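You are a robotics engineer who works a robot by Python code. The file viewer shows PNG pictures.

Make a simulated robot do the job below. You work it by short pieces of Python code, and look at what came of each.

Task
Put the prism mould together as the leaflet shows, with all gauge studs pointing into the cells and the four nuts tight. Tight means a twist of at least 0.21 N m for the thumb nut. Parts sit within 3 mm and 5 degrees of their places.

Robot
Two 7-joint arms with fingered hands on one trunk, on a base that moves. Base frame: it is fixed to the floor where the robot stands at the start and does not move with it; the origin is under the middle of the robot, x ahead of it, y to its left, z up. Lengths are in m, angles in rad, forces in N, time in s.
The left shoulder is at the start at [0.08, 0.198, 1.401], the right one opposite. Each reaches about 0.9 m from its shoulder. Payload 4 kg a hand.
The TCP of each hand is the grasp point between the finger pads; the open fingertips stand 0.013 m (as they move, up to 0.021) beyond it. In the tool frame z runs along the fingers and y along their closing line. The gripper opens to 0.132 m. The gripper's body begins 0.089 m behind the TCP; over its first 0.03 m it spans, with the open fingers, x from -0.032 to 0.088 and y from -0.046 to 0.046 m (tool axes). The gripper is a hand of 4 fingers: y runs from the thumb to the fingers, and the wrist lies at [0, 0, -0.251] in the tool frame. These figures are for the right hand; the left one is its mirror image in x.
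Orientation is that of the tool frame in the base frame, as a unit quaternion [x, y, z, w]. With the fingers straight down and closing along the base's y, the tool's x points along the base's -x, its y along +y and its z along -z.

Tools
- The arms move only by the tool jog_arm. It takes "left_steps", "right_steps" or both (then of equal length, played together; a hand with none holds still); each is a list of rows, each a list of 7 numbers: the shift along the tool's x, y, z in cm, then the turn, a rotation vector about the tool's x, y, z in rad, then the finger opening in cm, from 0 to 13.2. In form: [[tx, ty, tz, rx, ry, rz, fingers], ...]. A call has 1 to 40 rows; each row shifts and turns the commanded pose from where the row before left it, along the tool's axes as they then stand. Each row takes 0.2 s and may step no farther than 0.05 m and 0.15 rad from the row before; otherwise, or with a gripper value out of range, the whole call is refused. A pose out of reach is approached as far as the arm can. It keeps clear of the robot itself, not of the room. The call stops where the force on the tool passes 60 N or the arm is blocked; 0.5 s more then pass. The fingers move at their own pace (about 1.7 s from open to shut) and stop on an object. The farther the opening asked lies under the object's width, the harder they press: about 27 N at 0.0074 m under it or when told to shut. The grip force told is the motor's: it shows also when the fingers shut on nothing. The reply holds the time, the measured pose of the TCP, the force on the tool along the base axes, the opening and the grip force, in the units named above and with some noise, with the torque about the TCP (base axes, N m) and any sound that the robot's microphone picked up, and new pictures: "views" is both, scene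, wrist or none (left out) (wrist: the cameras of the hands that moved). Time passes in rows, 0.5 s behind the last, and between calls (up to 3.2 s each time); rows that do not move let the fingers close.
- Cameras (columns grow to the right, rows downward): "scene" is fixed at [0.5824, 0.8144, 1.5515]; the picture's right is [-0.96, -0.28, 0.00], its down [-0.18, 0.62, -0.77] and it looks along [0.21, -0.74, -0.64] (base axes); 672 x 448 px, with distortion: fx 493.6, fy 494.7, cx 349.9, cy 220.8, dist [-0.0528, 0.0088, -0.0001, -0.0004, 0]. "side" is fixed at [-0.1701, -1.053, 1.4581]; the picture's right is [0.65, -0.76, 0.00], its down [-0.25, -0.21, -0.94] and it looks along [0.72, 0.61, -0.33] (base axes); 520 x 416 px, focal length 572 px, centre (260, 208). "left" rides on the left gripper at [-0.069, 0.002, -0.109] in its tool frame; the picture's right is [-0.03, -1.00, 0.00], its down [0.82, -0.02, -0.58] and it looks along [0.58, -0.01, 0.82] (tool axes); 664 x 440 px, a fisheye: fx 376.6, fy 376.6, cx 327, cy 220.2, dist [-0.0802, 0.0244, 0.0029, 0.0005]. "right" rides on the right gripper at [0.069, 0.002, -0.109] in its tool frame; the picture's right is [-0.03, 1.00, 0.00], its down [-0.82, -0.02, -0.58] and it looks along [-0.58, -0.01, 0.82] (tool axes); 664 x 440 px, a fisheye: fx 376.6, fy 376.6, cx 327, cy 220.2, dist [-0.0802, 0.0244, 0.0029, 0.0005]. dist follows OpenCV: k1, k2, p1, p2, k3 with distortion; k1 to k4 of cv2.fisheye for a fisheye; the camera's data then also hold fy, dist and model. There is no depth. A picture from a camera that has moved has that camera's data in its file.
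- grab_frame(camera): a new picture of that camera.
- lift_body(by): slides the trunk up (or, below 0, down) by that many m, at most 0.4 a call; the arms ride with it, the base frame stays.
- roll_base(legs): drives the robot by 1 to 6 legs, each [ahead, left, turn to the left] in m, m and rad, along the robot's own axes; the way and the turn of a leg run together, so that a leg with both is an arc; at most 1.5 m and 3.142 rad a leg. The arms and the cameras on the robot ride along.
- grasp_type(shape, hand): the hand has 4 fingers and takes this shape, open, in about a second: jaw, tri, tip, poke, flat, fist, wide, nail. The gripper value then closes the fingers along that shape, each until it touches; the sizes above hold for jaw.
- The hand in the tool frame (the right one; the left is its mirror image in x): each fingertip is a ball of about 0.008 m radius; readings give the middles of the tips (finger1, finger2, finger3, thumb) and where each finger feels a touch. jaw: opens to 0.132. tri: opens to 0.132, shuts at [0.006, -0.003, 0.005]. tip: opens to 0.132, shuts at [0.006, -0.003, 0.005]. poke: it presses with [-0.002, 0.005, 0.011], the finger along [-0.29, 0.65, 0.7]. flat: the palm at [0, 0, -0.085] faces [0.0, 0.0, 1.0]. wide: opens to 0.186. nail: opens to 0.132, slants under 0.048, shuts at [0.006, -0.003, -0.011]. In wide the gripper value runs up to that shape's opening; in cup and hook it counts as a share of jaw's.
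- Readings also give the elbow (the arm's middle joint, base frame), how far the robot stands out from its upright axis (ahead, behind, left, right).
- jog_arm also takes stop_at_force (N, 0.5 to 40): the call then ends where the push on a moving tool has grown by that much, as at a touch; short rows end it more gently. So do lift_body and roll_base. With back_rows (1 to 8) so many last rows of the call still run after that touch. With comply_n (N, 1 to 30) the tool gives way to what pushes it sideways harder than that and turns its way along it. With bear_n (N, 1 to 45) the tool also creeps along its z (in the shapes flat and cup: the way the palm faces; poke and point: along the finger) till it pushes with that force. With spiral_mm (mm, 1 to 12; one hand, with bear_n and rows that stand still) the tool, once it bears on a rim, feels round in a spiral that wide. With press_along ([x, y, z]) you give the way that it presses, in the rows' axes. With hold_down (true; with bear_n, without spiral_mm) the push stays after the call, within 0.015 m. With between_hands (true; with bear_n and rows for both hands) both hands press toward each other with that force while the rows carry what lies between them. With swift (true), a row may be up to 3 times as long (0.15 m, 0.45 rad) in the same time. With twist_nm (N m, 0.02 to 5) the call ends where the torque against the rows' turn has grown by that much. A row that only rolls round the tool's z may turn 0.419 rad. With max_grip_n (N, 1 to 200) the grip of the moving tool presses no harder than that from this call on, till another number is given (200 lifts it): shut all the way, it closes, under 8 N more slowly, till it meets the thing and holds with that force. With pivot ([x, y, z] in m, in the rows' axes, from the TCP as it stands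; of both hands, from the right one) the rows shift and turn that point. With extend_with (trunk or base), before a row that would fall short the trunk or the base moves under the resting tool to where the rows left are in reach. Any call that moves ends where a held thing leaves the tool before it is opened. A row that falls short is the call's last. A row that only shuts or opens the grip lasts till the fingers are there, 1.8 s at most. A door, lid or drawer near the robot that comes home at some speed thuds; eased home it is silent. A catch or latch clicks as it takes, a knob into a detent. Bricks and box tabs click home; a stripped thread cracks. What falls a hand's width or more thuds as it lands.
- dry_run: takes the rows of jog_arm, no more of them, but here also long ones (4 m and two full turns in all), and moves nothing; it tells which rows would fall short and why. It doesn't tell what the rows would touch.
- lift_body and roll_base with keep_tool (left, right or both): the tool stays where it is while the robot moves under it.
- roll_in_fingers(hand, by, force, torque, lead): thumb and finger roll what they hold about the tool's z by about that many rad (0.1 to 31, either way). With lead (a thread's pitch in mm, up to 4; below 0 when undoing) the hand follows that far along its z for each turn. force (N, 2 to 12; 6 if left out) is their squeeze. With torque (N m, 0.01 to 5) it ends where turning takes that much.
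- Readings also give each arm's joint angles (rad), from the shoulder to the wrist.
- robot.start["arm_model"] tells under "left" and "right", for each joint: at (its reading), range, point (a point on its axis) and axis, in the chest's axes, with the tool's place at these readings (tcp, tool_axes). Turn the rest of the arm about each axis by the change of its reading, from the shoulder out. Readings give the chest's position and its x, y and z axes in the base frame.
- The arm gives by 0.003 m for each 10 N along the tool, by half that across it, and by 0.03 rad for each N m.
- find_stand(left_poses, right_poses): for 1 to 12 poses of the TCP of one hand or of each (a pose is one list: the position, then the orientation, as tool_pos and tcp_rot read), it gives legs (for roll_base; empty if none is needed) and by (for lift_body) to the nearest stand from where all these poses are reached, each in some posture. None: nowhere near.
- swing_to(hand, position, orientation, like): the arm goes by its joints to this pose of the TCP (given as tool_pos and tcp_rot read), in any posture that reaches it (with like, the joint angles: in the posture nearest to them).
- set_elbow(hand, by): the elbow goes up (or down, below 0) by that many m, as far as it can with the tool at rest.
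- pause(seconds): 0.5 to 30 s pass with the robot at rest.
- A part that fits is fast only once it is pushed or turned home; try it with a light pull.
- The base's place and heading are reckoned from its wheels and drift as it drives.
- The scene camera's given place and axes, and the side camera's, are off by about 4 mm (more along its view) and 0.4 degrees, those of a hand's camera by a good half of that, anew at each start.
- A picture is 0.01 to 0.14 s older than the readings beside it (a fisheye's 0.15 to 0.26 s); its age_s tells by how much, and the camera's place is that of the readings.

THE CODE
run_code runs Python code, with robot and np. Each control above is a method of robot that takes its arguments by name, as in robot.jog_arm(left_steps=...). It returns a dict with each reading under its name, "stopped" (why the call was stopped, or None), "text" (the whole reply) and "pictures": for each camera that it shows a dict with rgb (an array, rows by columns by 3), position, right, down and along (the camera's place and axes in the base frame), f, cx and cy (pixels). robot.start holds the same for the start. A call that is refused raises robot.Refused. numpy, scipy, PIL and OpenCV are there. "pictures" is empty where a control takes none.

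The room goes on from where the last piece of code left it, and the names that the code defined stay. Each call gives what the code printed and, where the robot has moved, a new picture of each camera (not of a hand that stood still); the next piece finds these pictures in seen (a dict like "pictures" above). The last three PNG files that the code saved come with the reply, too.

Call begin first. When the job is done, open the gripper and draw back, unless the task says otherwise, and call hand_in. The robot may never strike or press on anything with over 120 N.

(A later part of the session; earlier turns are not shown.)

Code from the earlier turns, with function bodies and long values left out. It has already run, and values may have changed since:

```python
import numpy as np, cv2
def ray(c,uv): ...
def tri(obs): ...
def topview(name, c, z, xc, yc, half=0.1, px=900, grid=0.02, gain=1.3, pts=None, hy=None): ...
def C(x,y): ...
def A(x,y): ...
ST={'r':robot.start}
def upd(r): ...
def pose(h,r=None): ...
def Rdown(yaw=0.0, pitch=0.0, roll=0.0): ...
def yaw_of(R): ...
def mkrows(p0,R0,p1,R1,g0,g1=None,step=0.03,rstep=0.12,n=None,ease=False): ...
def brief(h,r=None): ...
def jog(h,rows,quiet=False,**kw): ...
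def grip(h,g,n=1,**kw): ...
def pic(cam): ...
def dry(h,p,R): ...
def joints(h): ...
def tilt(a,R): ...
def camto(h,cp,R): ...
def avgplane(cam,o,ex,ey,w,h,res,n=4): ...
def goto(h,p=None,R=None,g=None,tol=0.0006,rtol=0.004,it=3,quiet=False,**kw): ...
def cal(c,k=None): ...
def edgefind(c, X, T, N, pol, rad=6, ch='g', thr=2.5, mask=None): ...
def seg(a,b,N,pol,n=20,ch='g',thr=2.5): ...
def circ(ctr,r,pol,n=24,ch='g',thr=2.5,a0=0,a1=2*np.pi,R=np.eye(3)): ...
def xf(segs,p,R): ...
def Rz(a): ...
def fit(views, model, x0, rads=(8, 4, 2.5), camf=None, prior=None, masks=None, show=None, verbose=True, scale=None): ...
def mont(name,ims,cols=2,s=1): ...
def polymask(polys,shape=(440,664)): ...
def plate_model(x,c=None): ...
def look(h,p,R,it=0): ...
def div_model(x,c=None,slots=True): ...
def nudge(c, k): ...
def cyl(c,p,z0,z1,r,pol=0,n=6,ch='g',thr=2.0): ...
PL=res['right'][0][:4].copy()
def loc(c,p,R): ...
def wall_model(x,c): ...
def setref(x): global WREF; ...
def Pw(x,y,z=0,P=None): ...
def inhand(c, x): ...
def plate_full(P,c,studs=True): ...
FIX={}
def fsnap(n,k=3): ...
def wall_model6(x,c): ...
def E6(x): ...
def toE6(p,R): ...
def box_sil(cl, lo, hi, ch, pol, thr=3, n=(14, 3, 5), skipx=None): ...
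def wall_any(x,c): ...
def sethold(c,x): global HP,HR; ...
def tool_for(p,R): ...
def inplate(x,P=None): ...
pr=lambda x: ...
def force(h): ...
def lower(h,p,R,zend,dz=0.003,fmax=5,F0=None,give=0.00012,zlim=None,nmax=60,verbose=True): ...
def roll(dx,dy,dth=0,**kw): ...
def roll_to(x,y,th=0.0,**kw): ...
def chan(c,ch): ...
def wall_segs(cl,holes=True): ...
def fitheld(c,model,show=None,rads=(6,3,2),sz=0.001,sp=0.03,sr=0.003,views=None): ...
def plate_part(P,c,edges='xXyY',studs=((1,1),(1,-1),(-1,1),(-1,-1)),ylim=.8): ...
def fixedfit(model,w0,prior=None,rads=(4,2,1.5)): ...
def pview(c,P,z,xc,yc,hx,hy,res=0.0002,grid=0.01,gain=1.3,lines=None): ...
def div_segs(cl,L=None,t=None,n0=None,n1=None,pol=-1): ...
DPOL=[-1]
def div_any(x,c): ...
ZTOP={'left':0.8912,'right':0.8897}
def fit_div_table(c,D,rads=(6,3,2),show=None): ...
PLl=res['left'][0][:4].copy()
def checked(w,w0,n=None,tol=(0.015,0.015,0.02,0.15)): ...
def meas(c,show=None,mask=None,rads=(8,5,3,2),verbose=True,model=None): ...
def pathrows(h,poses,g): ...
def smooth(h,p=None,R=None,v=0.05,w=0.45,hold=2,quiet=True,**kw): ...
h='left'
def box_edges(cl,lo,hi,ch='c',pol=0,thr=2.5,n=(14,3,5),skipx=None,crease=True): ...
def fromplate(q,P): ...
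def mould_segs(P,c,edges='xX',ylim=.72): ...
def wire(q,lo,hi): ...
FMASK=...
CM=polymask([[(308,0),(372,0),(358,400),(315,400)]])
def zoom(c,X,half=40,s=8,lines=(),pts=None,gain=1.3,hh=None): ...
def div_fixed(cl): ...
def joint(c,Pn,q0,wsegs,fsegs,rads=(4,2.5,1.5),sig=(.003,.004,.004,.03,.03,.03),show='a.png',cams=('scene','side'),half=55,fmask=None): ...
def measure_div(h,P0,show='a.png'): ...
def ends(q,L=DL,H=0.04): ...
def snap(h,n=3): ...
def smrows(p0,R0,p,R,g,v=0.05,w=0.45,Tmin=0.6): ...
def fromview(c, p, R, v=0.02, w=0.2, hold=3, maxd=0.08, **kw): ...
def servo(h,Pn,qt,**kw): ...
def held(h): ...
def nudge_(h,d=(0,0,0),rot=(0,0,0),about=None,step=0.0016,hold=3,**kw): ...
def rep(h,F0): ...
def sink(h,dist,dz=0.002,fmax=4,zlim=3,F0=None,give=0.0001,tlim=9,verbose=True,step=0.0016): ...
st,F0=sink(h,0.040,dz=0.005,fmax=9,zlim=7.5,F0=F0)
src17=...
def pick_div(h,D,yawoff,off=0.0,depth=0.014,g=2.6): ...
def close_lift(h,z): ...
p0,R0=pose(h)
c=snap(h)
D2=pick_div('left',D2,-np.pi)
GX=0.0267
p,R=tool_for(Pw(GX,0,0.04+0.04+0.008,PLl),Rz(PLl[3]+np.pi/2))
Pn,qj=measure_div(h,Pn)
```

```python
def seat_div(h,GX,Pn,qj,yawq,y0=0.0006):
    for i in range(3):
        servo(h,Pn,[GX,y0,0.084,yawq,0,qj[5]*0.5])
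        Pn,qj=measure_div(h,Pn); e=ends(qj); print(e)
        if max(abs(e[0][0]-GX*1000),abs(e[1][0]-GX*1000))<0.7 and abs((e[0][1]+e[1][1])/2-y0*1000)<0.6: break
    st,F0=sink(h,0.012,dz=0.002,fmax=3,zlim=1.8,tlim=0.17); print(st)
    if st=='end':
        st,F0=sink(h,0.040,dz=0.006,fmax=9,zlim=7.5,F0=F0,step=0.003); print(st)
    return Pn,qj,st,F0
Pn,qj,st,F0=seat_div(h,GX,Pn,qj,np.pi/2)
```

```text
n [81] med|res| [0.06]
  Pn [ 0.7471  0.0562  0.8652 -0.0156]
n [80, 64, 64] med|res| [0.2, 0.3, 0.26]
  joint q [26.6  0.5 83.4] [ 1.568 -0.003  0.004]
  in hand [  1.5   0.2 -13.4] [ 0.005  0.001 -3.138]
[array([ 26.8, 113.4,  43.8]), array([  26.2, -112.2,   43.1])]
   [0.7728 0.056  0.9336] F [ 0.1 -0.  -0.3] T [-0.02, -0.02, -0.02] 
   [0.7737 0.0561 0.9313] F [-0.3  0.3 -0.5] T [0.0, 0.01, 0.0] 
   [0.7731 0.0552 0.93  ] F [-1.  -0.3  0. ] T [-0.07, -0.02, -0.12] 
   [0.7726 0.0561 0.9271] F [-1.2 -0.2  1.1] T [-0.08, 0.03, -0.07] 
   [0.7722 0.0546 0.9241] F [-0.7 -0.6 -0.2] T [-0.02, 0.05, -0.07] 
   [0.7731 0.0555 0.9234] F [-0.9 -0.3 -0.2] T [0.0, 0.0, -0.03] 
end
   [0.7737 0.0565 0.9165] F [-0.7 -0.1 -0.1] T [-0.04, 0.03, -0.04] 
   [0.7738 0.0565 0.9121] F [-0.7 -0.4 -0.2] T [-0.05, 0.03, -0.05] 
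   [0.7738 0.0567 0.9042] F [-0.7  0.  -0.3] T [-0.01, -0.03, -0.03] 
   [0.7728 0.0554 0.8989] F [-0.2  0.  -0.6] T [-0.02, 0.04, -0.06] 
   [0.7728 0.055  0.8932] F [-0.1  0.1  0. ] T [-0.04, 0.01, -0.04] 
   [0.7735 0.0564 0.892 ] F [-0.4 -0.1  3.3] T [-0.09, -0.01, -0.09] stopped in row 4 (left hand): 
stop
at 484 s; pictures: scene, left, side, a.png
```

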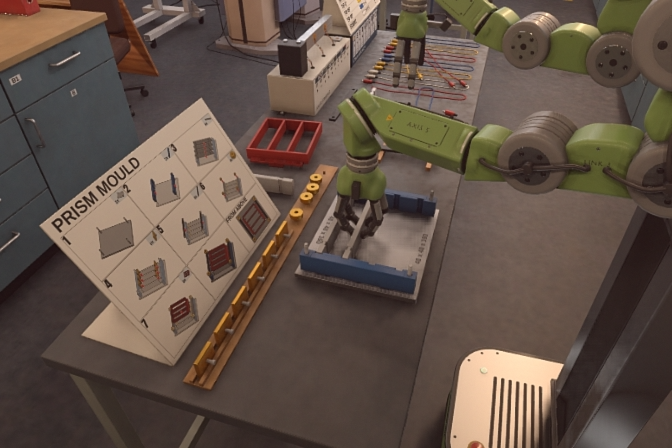

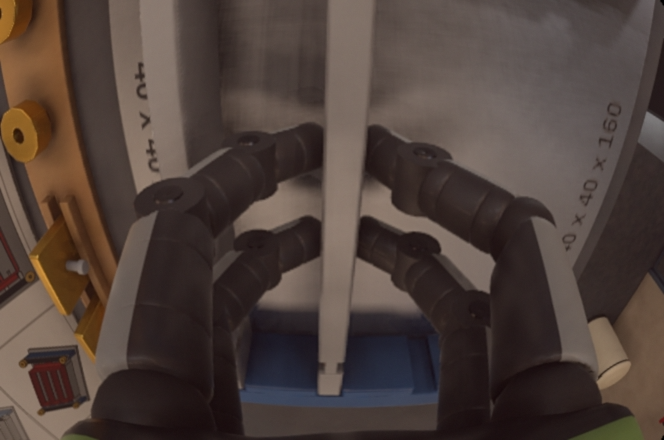

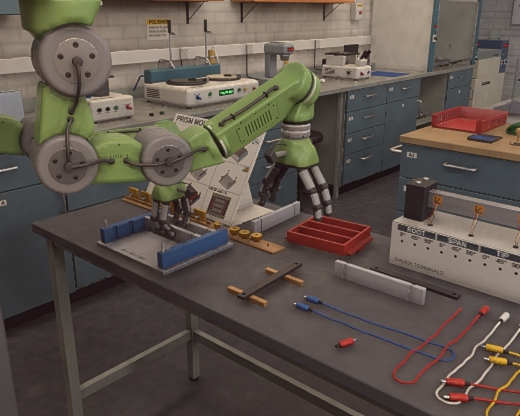

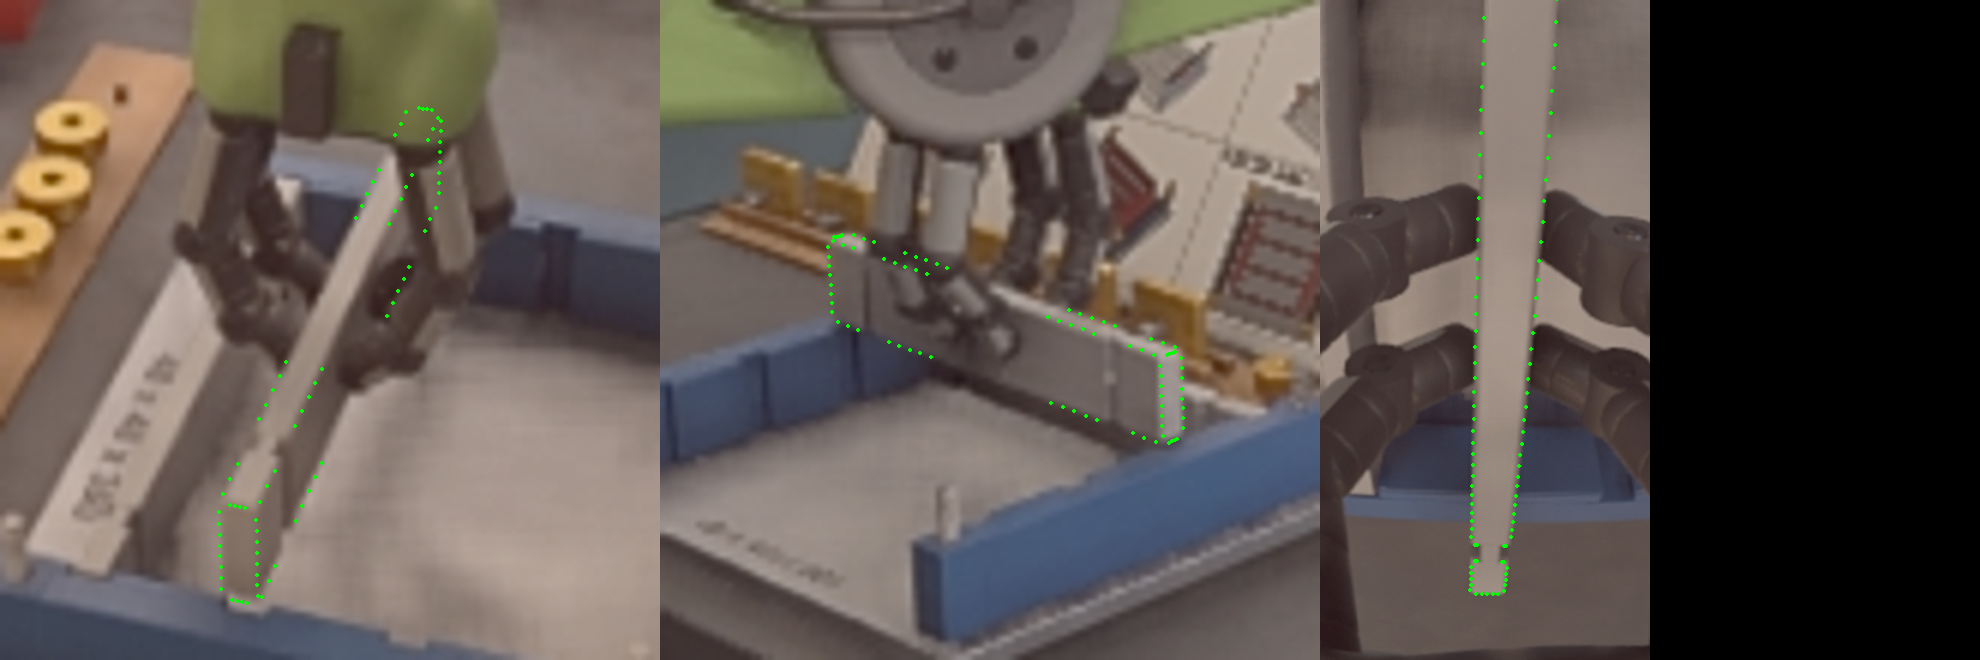

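```python
def release_up(h,g,z=1.0,press=0.001):
    if press: nudge_(h,[0,0,-press],hold=1)
    grip(h,g,quiet=True); grip(h,g,n=2,quiet=True); print('open F',force(h),ST['r'][h+'_finger_gap'])
    r=nudge_(h,[0,0,0.03],step=0.006,hold=0,stop_at_force=4)
    if r['stopped']: brief(h); raise RuntimeError('touch going up')
    p0,R0=pose(h); smooth(h,[p0[0],p0[1],z],v=0.08)
release_up(h,1.9,1.03)
smooth('left',[0.72,0.42,1.06],Rdown(-np.pi/2-0.5),v=0.15)
smooth('left',[0.50,0.63,1.06],Rdown(-np.pi+1.1),v=0.15)
roll_to(0.33,-0.17)
h='right'
smooth(h,[0.902,-0.47,0.99],Rdown(-np.pi/2),v=0.12,hold=3)
grip(h,2.6,quiet=True)
c=snap(h); D3=[0.9036,-0.5016,0.8897,np.pi/2]
DPOL[0]=-1; D3=fit_div_table(c,D3,rads=(10,5,3,2),show='a.png'); print(D3)
```

```text
open F [ 0.32 -0.1  -0.01] 0.0185
base [0.3304, -0.1705, -0.0] None
n [107] med|res| [0.35]
[ 0.9029 -0.5008  0.8896  1.5713]
at 506 s; pictures: scene, right, left, side, a.png
```

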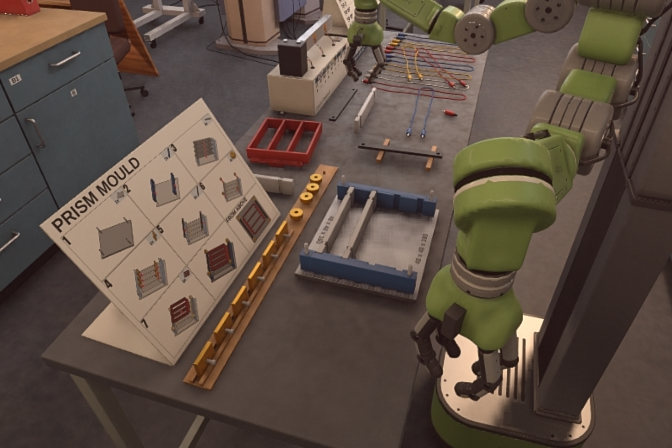

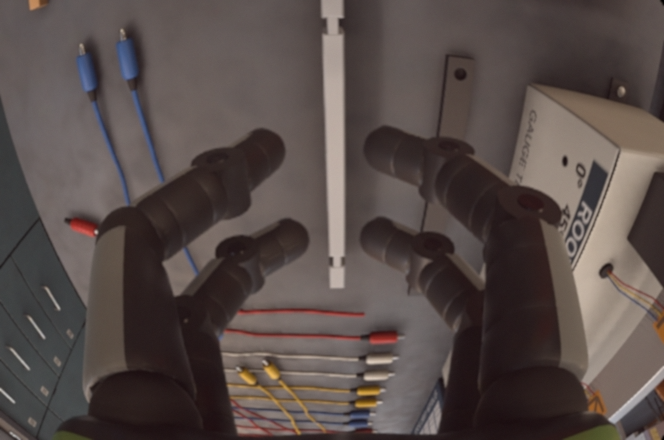

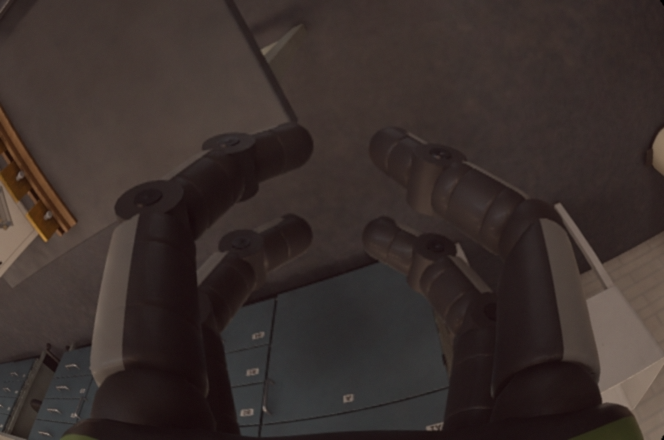

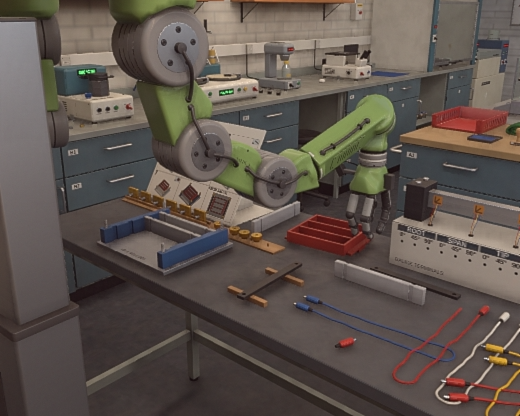

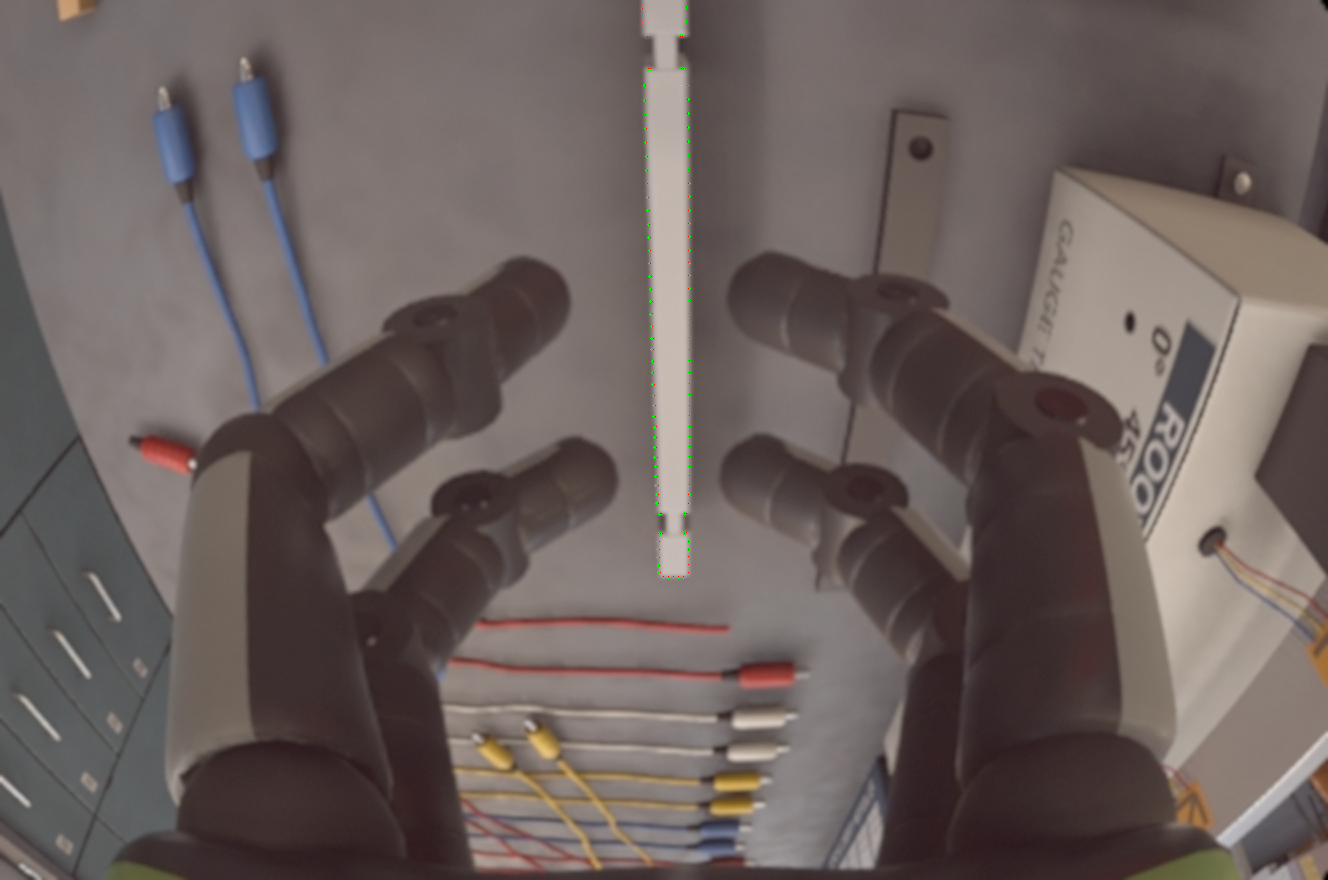

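```python
def mirror(m,k=5):
    m2=np.zeros_like(m); m2[:,9:]=m[:,::-1][:,:-9]
    return cv2.dilate(m2.astype(np.uint8),np.ones((k,k),np.uint8))>0
FMASKR=mirror(FMASK); CMR=mirror(CM)
dry(h,[0.72,0.055,0.89],Rdown(-np.pi/2))
D3=pick_div(h,D3,-np.pi); print(ST['r']['right_fingertips'])
close_lift(h,0.975)
```

```text
right hand would fall short: row 5, 6 (row 5: joint 7 at its end (1 is at the shoulder); short by 0.018 m and 0.0 rad; another posture of the arm reaches the last pose; with extend_with the robot looks for a place from which the rows are in reach)
right fingertips at the last pose, as now bent (base frame): [[0.744, 0.073, 0.883], [0.744, 0.037, 0.883], [0.704, 0.037, 0.883], [0.703, 0.073, 0.883]]
n [78] med|res| [0.28]
hover [ 0.9039 -0.4989  0.8897  1.5702]
n [69] med|res| [0.3]
  err tool [ 0.4  0.9 -0.3] [-0.005 -0.001  0.009]
n [67] med|res| [0.32]
  err tool [-0.2  0.6  0.4] [ 0.005 -0.001  0.001]
n [66] med|res| [0.24]
  err tool [ 0.4  0.1 -0. ] [-0.004  0.002 -0.   ]
[[0.0177, 0.0207, 0.0052], [-0.0178, 0.0209, 0.0054], [-0.018, -0.0215, 0.0051], [0.0181, -0.0209, 0.0053]]
right t 516.3 pos [ 0.9048 -0.4997  0.8748] yaw -89.6 z [ 0.006  0.006 -1.   ] F [-0.6, 0.1, -0.9] T [0.02, 0.02, 0.0] gap 0.0084 grip 26.9 stop None
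    right_touch: [[0.0178, 0.0062, 0.0051], [-0.0181, 0.0071, 0.0046], [-0.0178, -0.0064, 0.0055], [0.0184, -0.0063, 0.0038]]
    right joints allow a turn about the tool's z of: [0.698, -5.236]
F [ 0.    0.   -8.13] [0.05, 0.01, 0.04]
at 520 s; pictures: scene, right, side, a.png
```

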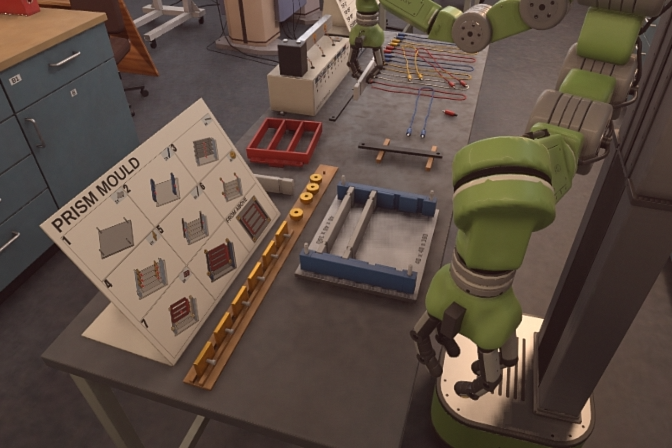

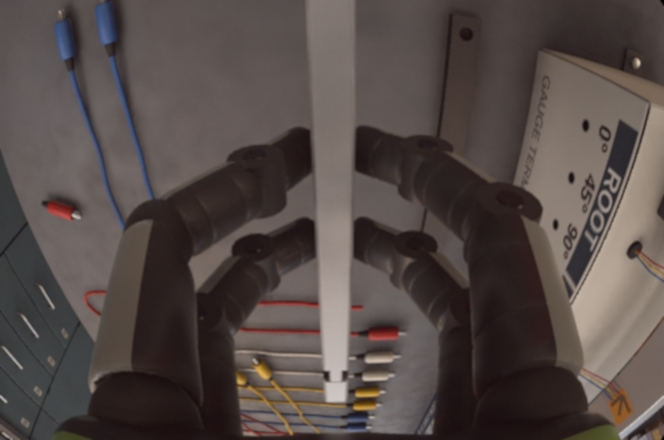

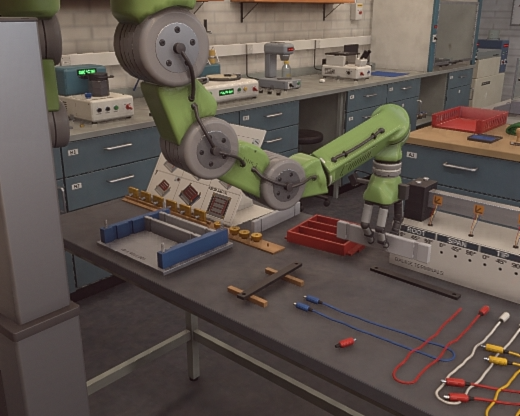

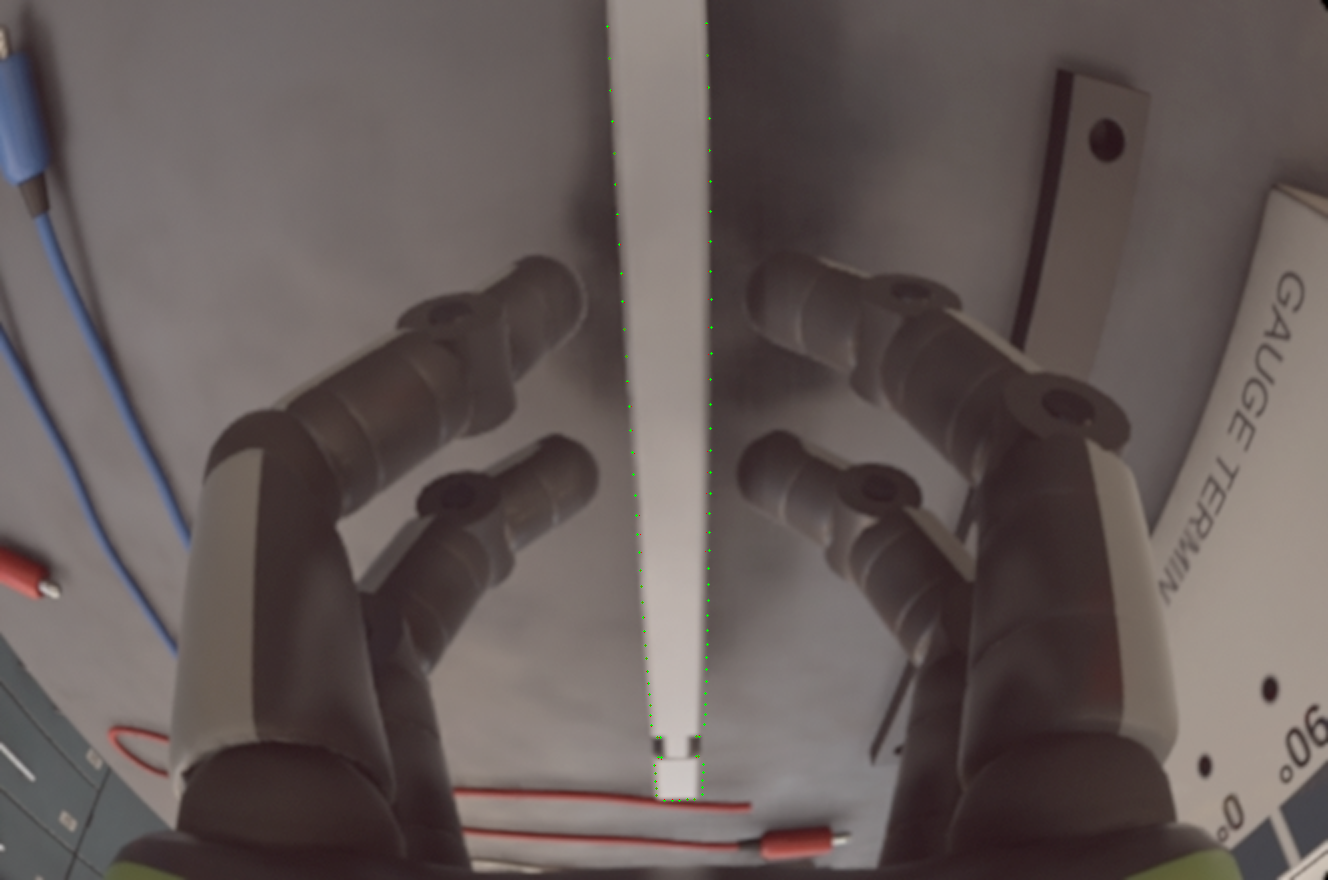

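```python
GX=-0.0259
p,R=tool_for(Pw(GX,0,0.04+0.04+0.008,PL),Rz(PL[3]+1.5*np.pi)); print(p,yaw_of(R))
assert np.linalg.norm(p[:2]-[0.72,0.056])<0.01
p0,R0=pose(h)
rows=mkrows(p0,R0,np.array([0.82,-0.22,0.975]),Rdown(0),0,step=0.1,rstep=0.3)+mkrows(np.array([0.82,-0.22,0.975]),Rdown(0),np.r_[p[:2],0.975],R,0,step=0.1,rstep=0.3)+[[0,0,8,0,0,0,0]]
r=robot.dry_run(right_steps=rows); print(r['text'])
assert 'every row' in r['text']
smooth(h,[0.82,-0.22,0.975],Rdown(0),v=0.07,hold=0)
smooth(h,[p[0],p[1],0.975],R,v=0.07)
smooth(h,p,R,v=0.03)
Pn,qj=measure_div(h,PL); print(ends(qj))
```

```text
[0.7204 0.0566 0.9362] 1.550428424421554
every row is in reach
right fingertips at the last pose, as now bent (base frame): [[0.708, 0.038, 0.89], [0.709, 0.074, 0.891], [0.731, 0.074, 0.89], [0.73, 0.038, 0.891]]
n [80] med|res| [0.05]
  Pn [ 0.747   0.0552  0.863  -0.0158]
n [80, 59, 69] med|res| [0.27, 0.31, 0.18]
  joint q [-27.    5.1  87.6] [-1.576 -0.006 -0.002]
  in hand [ -3.1   0.2 -14.1] [0.004 0.009 3.141]
[array([ -27.7, -108. ,   48.3]), array([-26.5, 117.6,  46.9])]
at 533 s; pictures: scene, right, side, a.png
```

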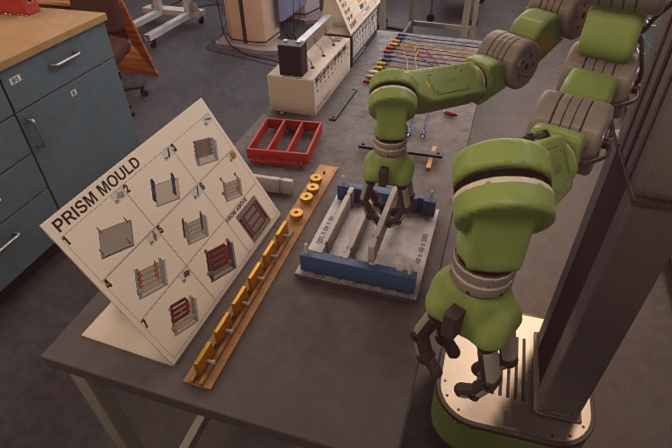

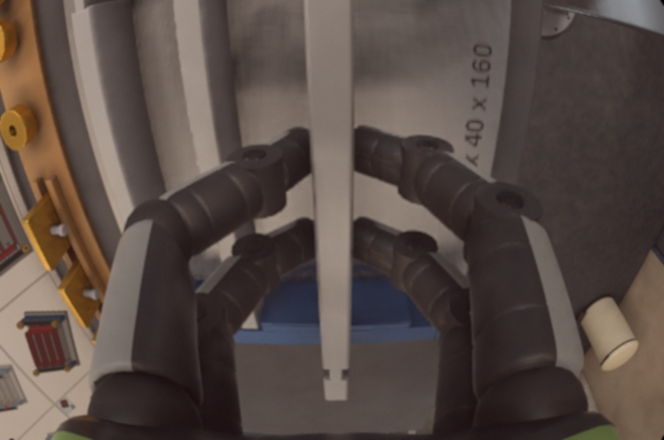

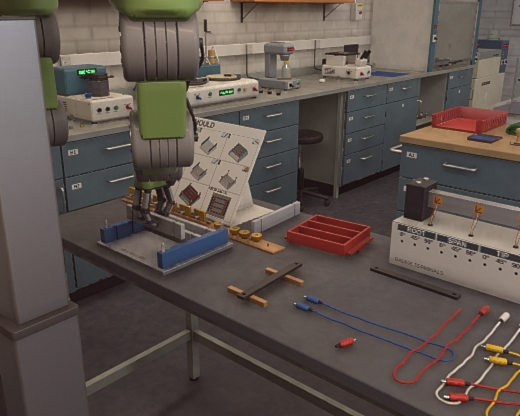

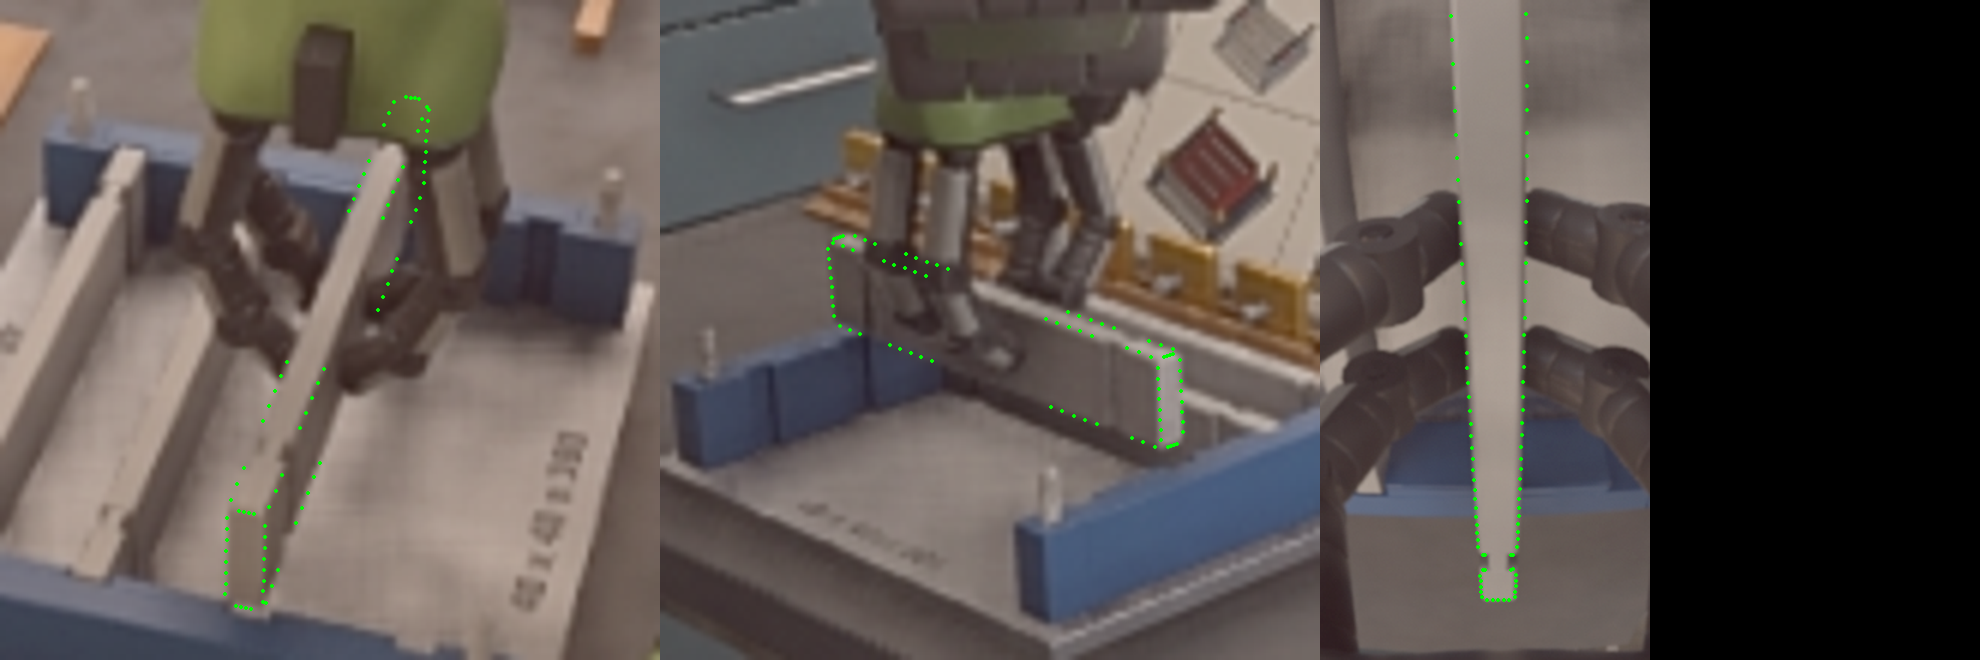

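```python
Pn,qj,st,F0=seat_div(h,GX,Pn,qj,-np.pi/2)
```

```text
n [81] med|res| [0.06]
  Pn [ 0.7468  0.0557  0.8626 -0.0184]
n [81, 55, 64] med|res| [0.21, 0.29, 0.23]
  joint q [-25.8   0.5  83.4] [-1.576 -0.002 -0.004]
  in hand [ -3.5   0.2 -13.6] [0.004 0.006 3.14 ]
[array([ -26.5, -112.4,   43.6]), array([-25.4, 113.2,  43.2])]
   [0.7212 0.0514 0.9297] F [-0.2 -0.3  0.1] T [-0.01, 0.0, 0.0] 
   [0.7203 0.0533 0.9275] F [-0.3 -0.2  0.2] T [-0.01, -0.01, -0.03] 
   [0.7211 0.0523 0.9263] F [-0.2 -0.1 -0. ] T [0.02, 0.04, 0.01] 
   [0.7214 0.0523 0.9234] F [-0.1 -0.4  0.3] T [-0.03, 0.02, 0.07] 
   [0.7217 0.0512 0.9222] F [-1.4 -0.3 -0.1] T [0.02, 0.04, 0.03] 
   [0.7216 0.0512 0.9218] F [-0.5 -0.3 -0.3] T [-0.04, -0.01, -0.02] 
end
   [0.7209 0.0525 0.914 ] F [-0.2 -0.1 -0. ] T [-0.06, -0.01, 0.01] 
   [0.7218 0.0511 0.9081] F [-0.6 -0.2 -0.3] T [-0.03, 0.02, 0.04] 
   [0.7202 0.052  0.9019] F [-0.1 -0.2 -0.1] T [-0.01, 0.03, 0.0] 
   [0.7218 0.0536 0.8959] F [-0.5 -0.1  0.2] T [-0.01, -0.01, 0.03] 
   [0.7215 0.0522 0.8904] F [-1.3 -0.5 -0. ] T [-0.01, -0.02, 0.01] 
   [0.7204 0.0517 0.8896] F [-0.6  0.2  2.5] T [0.01, -0.03, -0.04] stopped in row 4 (right hand):
stop
at 551 s; pictures: scene, right, side, a.png
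```

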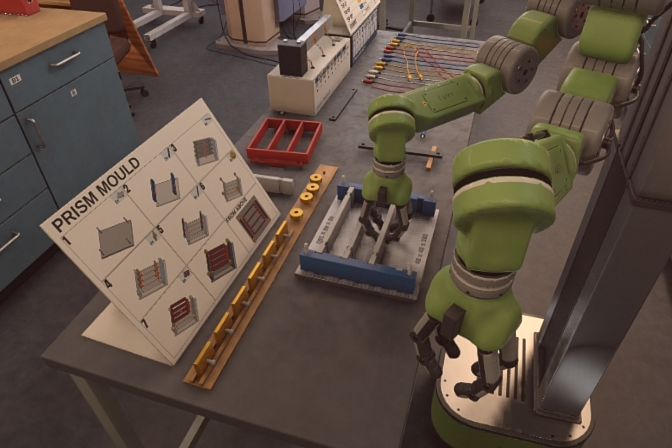

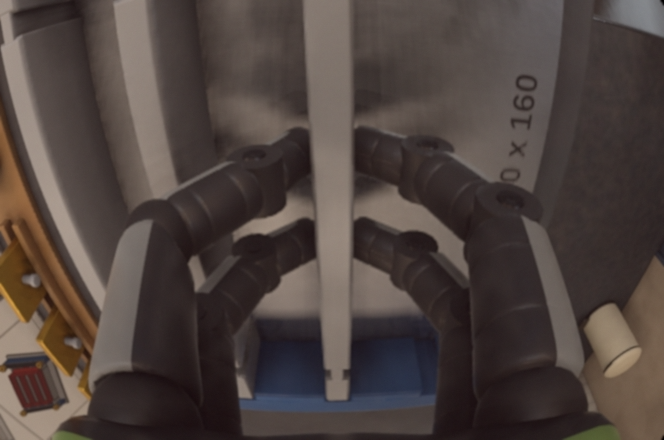

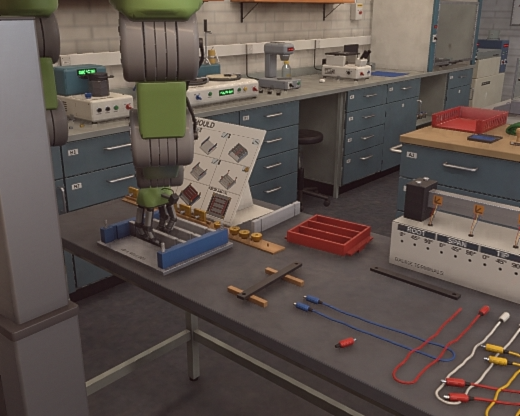

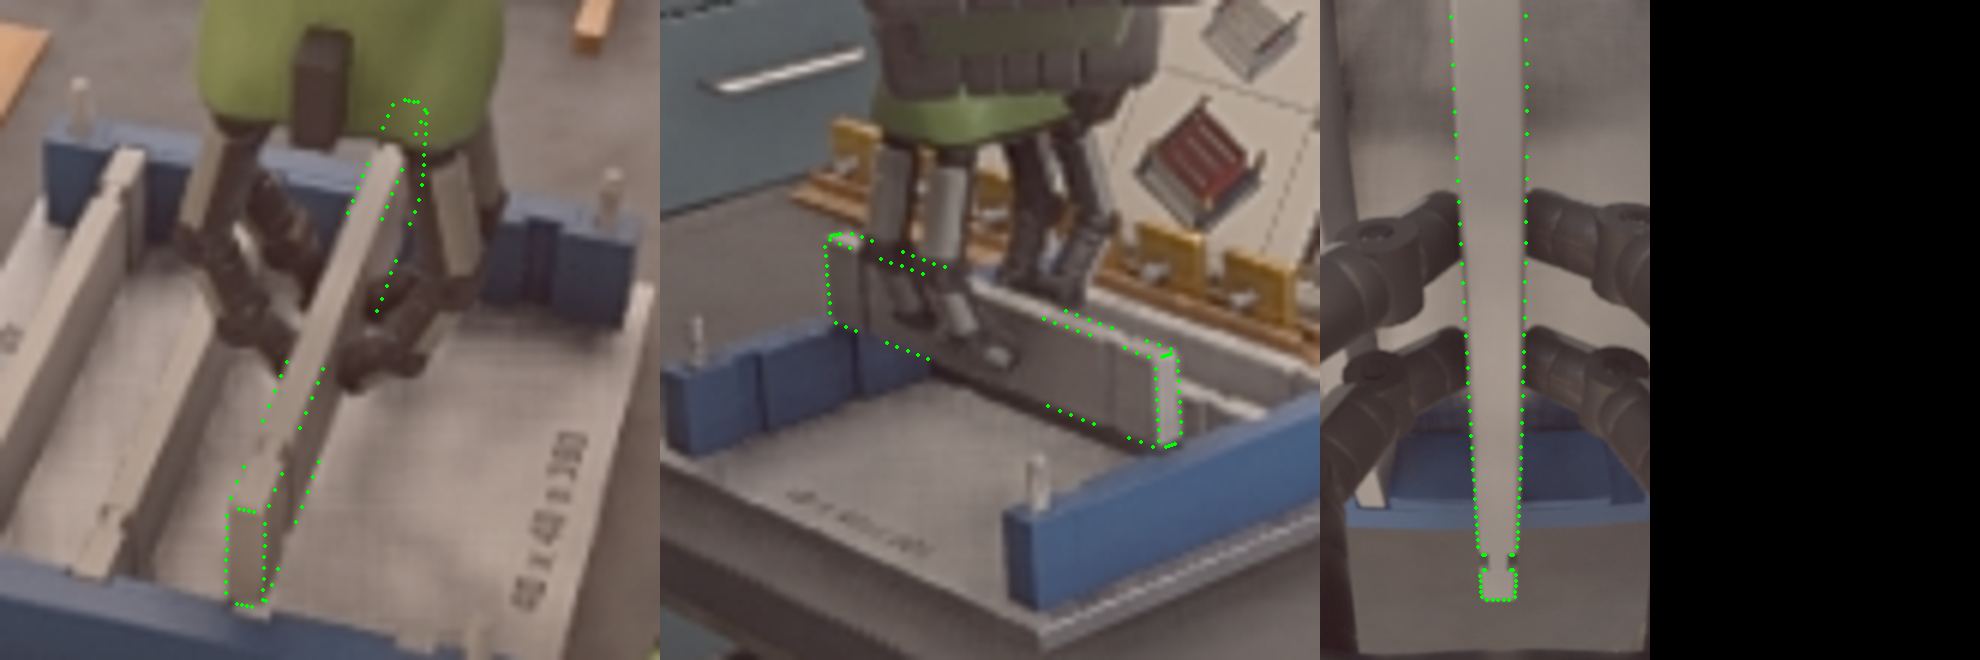

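```python
release_up(h,1.9,1.03)
cs,cd=fsnap('scene'),fsnap('side')
def hline(c,uv):
    d=ray(c,uv)[0]; return c['position'][:2],d[:2]/np.linalg.norm(d[:2])
(a,u),(b,v)=hline(cs,(520,290)),hline(cd,(68,280))
t=np.linalg.solve(np.c_[u,-v],b-a); print('column corner',a+u*t[0],ST['r']['robot x, y, heading'])
smooth(h,[0.86,-0.12,1.03],Rdown(0),v=0.12,w=0.6)
grip(h,13.2,quiet=True)
V6=[look(h,[0.93,-0.08,1.03],Rdown(0))]
c=cal(V6[0])
topview('a.png',c,0.8897,1.08,-0.1,half=0.16,hy=0.22,px=1100,grid=0.02)
for nm,uv_s,uv_d in[('TR',A(686,32),C(648,91)),('BR',A(1001,495),C(548,368))]: print(nm,tri([(FIX['scene'],uv_s),(FIX['side'],uv_d)]))
```

```text
open F [-0.08 -0.11  0.24] 0.0197
column corner [ 0.4154 -0.0139] [0.3303, -0.1704, -0.0]
Traceback (most recent call last):
  File "code59", line 8, in <module>
    smooth(h,[0.86,-0.12,1.03],Rdown(0),v=0.12,w=0.6)
    ~~~~~~^^^^^^^^^^^^^^^^^^^^^^^^^^^^^^^^^^^^^^^^^^^
Refused: row 5 steps farther than a row can; nothing moved
at 558 s; pictures: scene, right, side
```

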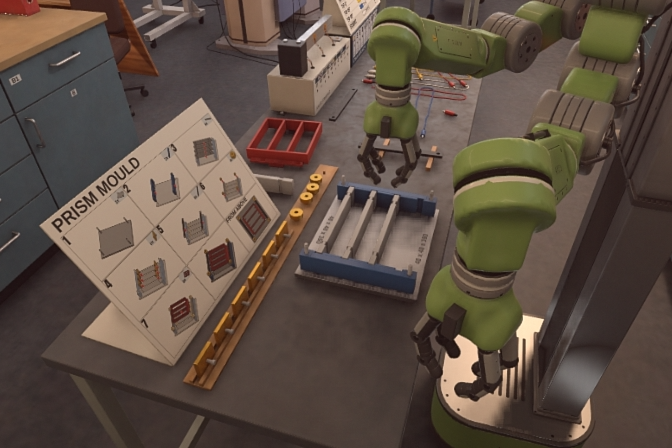

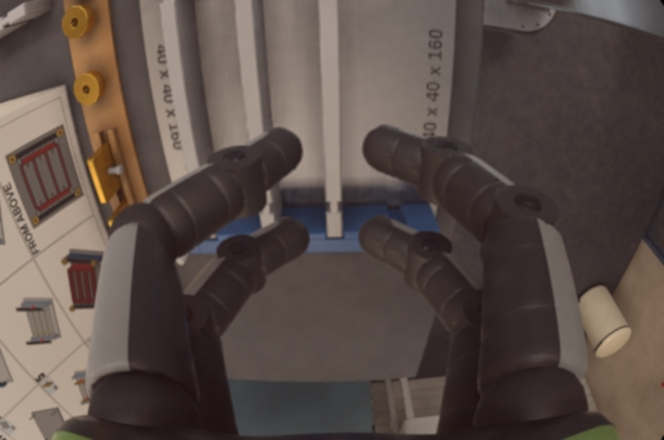

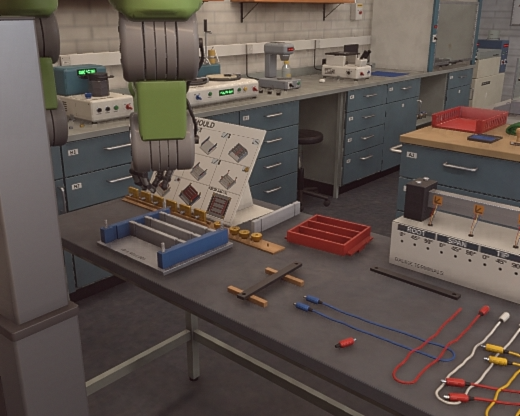

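```python
smooth(h,[0.86,-0.12,1.03],Rdown(0),v=0.12,w=0.46)
grip(h,13.2,quiet=True)
V6=[look(h,[0.93,-0.08,1.03],Rdown(0))]
c=cal(V6[0])
topview('a.png',c,0.8897,1.08,-0.1,half=0.16,hy=0.22,px=1100,grid=0.02)
for nm,uv_s,uv_d in[('TR',A(686,32),C(648,91)),('BR',A(1001,495),C(548,368))]: print(nm,tri([(FIX['scene'],uv_s),(FIX['side'],uv_d)]))
```

```text
TR (array([1.1157, 0.0126, 1.1153]), [array([0.3, 0.6]), array([ 0.2, -0.4])])
BR (array([0.9706, 0.0204, 0.8598]), [array([-0.9, -1.4]), array([-0.8,  1. ])])
at 566 s; pictures: scene, right, side, a.png
```

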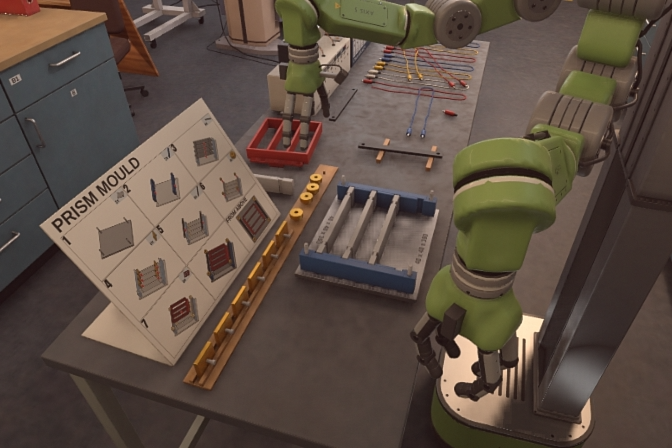

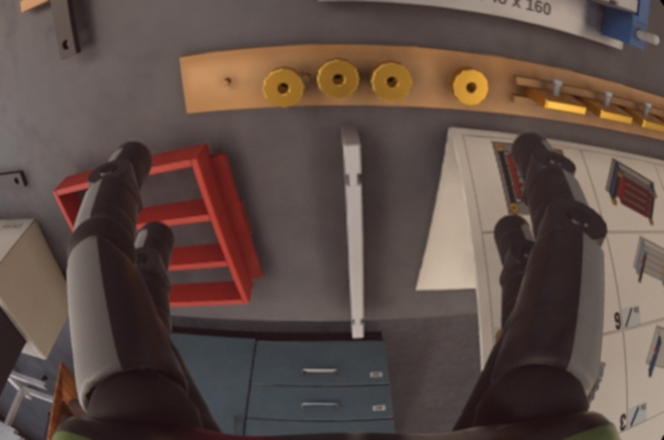

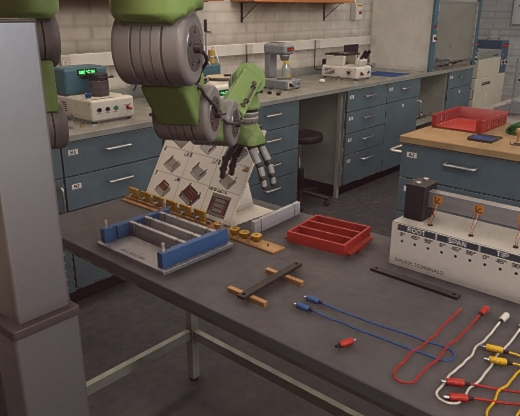

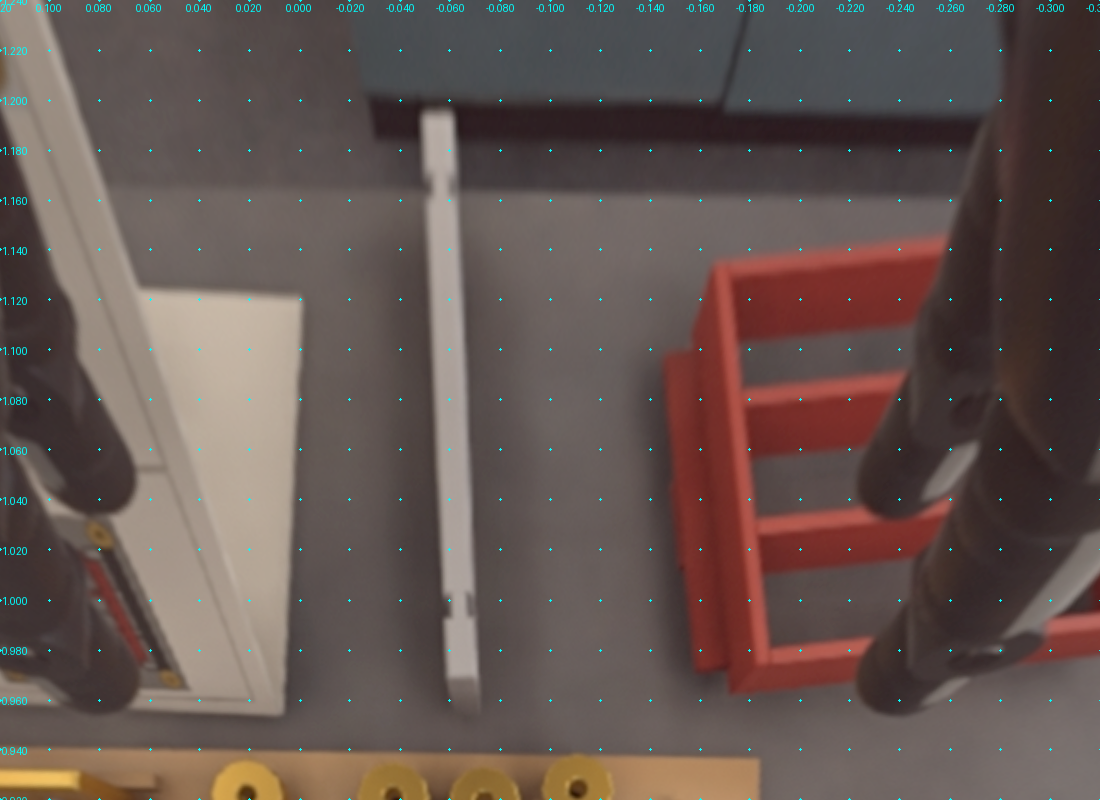

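```python
grip(h,2.6,quiet=True)
smooth(h,[0.80,-0.20,1.0],Rdown(0.04),v=0.12)
roll_to(0.47,-0.08)
print(pose(h)[0],ST['r']['stands out'],ST['r']['chest position'])
dry(h,[1.082,-0.06,0.876],Rdown(0.042))
```

```text
base [0.4698, -0.084, -0.002] None
[ 0.9431 -0.1112  1.    ] [0.532, 0.275, 0.685, 0.283] [0.4754, -0.0768, 1.413]
every row is in reach
right fingertips at the last pose, as now bent (base frame): [[1.063, -0.039, 0.871], [1.099, -0.038, 0.871], [1.101, -0.08, 0.871], [1.065, -0.081, 0.871]]
at 573 s; pictures: scene, right, left, side
```

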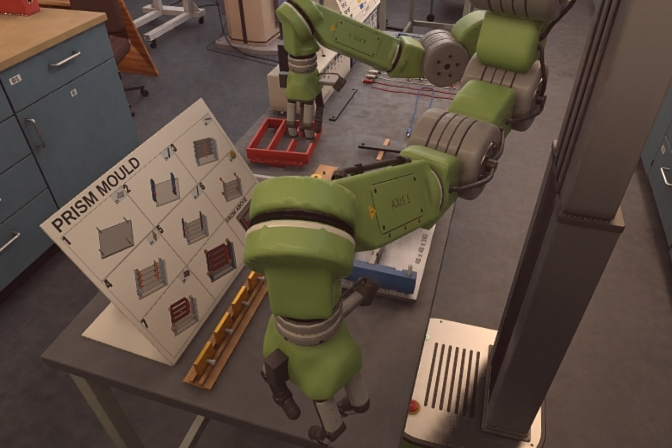

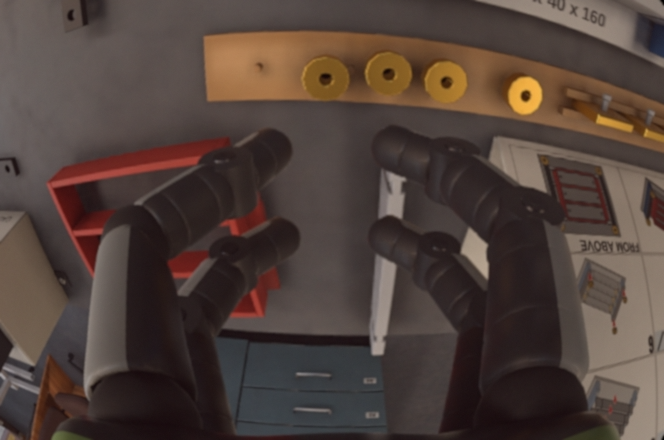

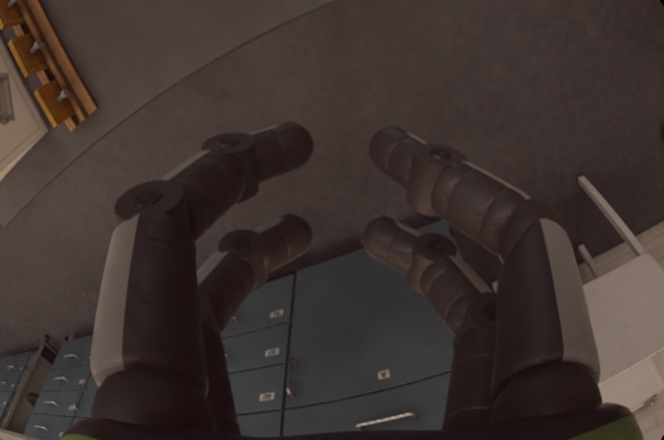

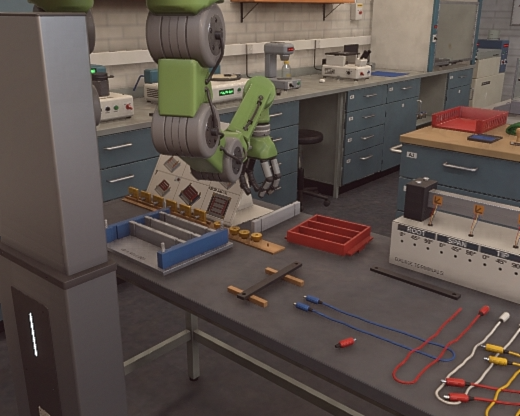

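```python
smooth(h,[1.0,-0.066,0.96],Rdown(0.042),v=0.06,hold=3)
c=snap(h); DPOL[0]=-1; ZTOP['right']=0.8892
D4=checked(fit_div_table(c,[1.082,-0.06,0.8892,0.042],rads=(10,5,3,2),show='b.png'),[1.082,-0.06,0.8892,0.042]); print(D4)
smooth(h,[D4[0],D4[1],0.925],Rdown(D4[3]),v=0.04,stop_at_force=4)
D4=pick_div(h,D4,0)
```

```text
n [113] med|res| [0.13]
[ 1.0843 -0.0613  0.8892  0.0408]
n [91] med|res| [0.17]
hover [ 1.0843 -0.061   0.8892  0.0429]
n [89] med|res| [0.17]
  err tool [-2.4  0.1  0.4] [0.    0.002 0.004]
n [90] med|res| [0.12]
  err tool [ 0.9 -0.1 -0.2] [ 0.001  0.002 -0.004]
at 586 s; pictures: scene, right, side, b.png, a.png
```

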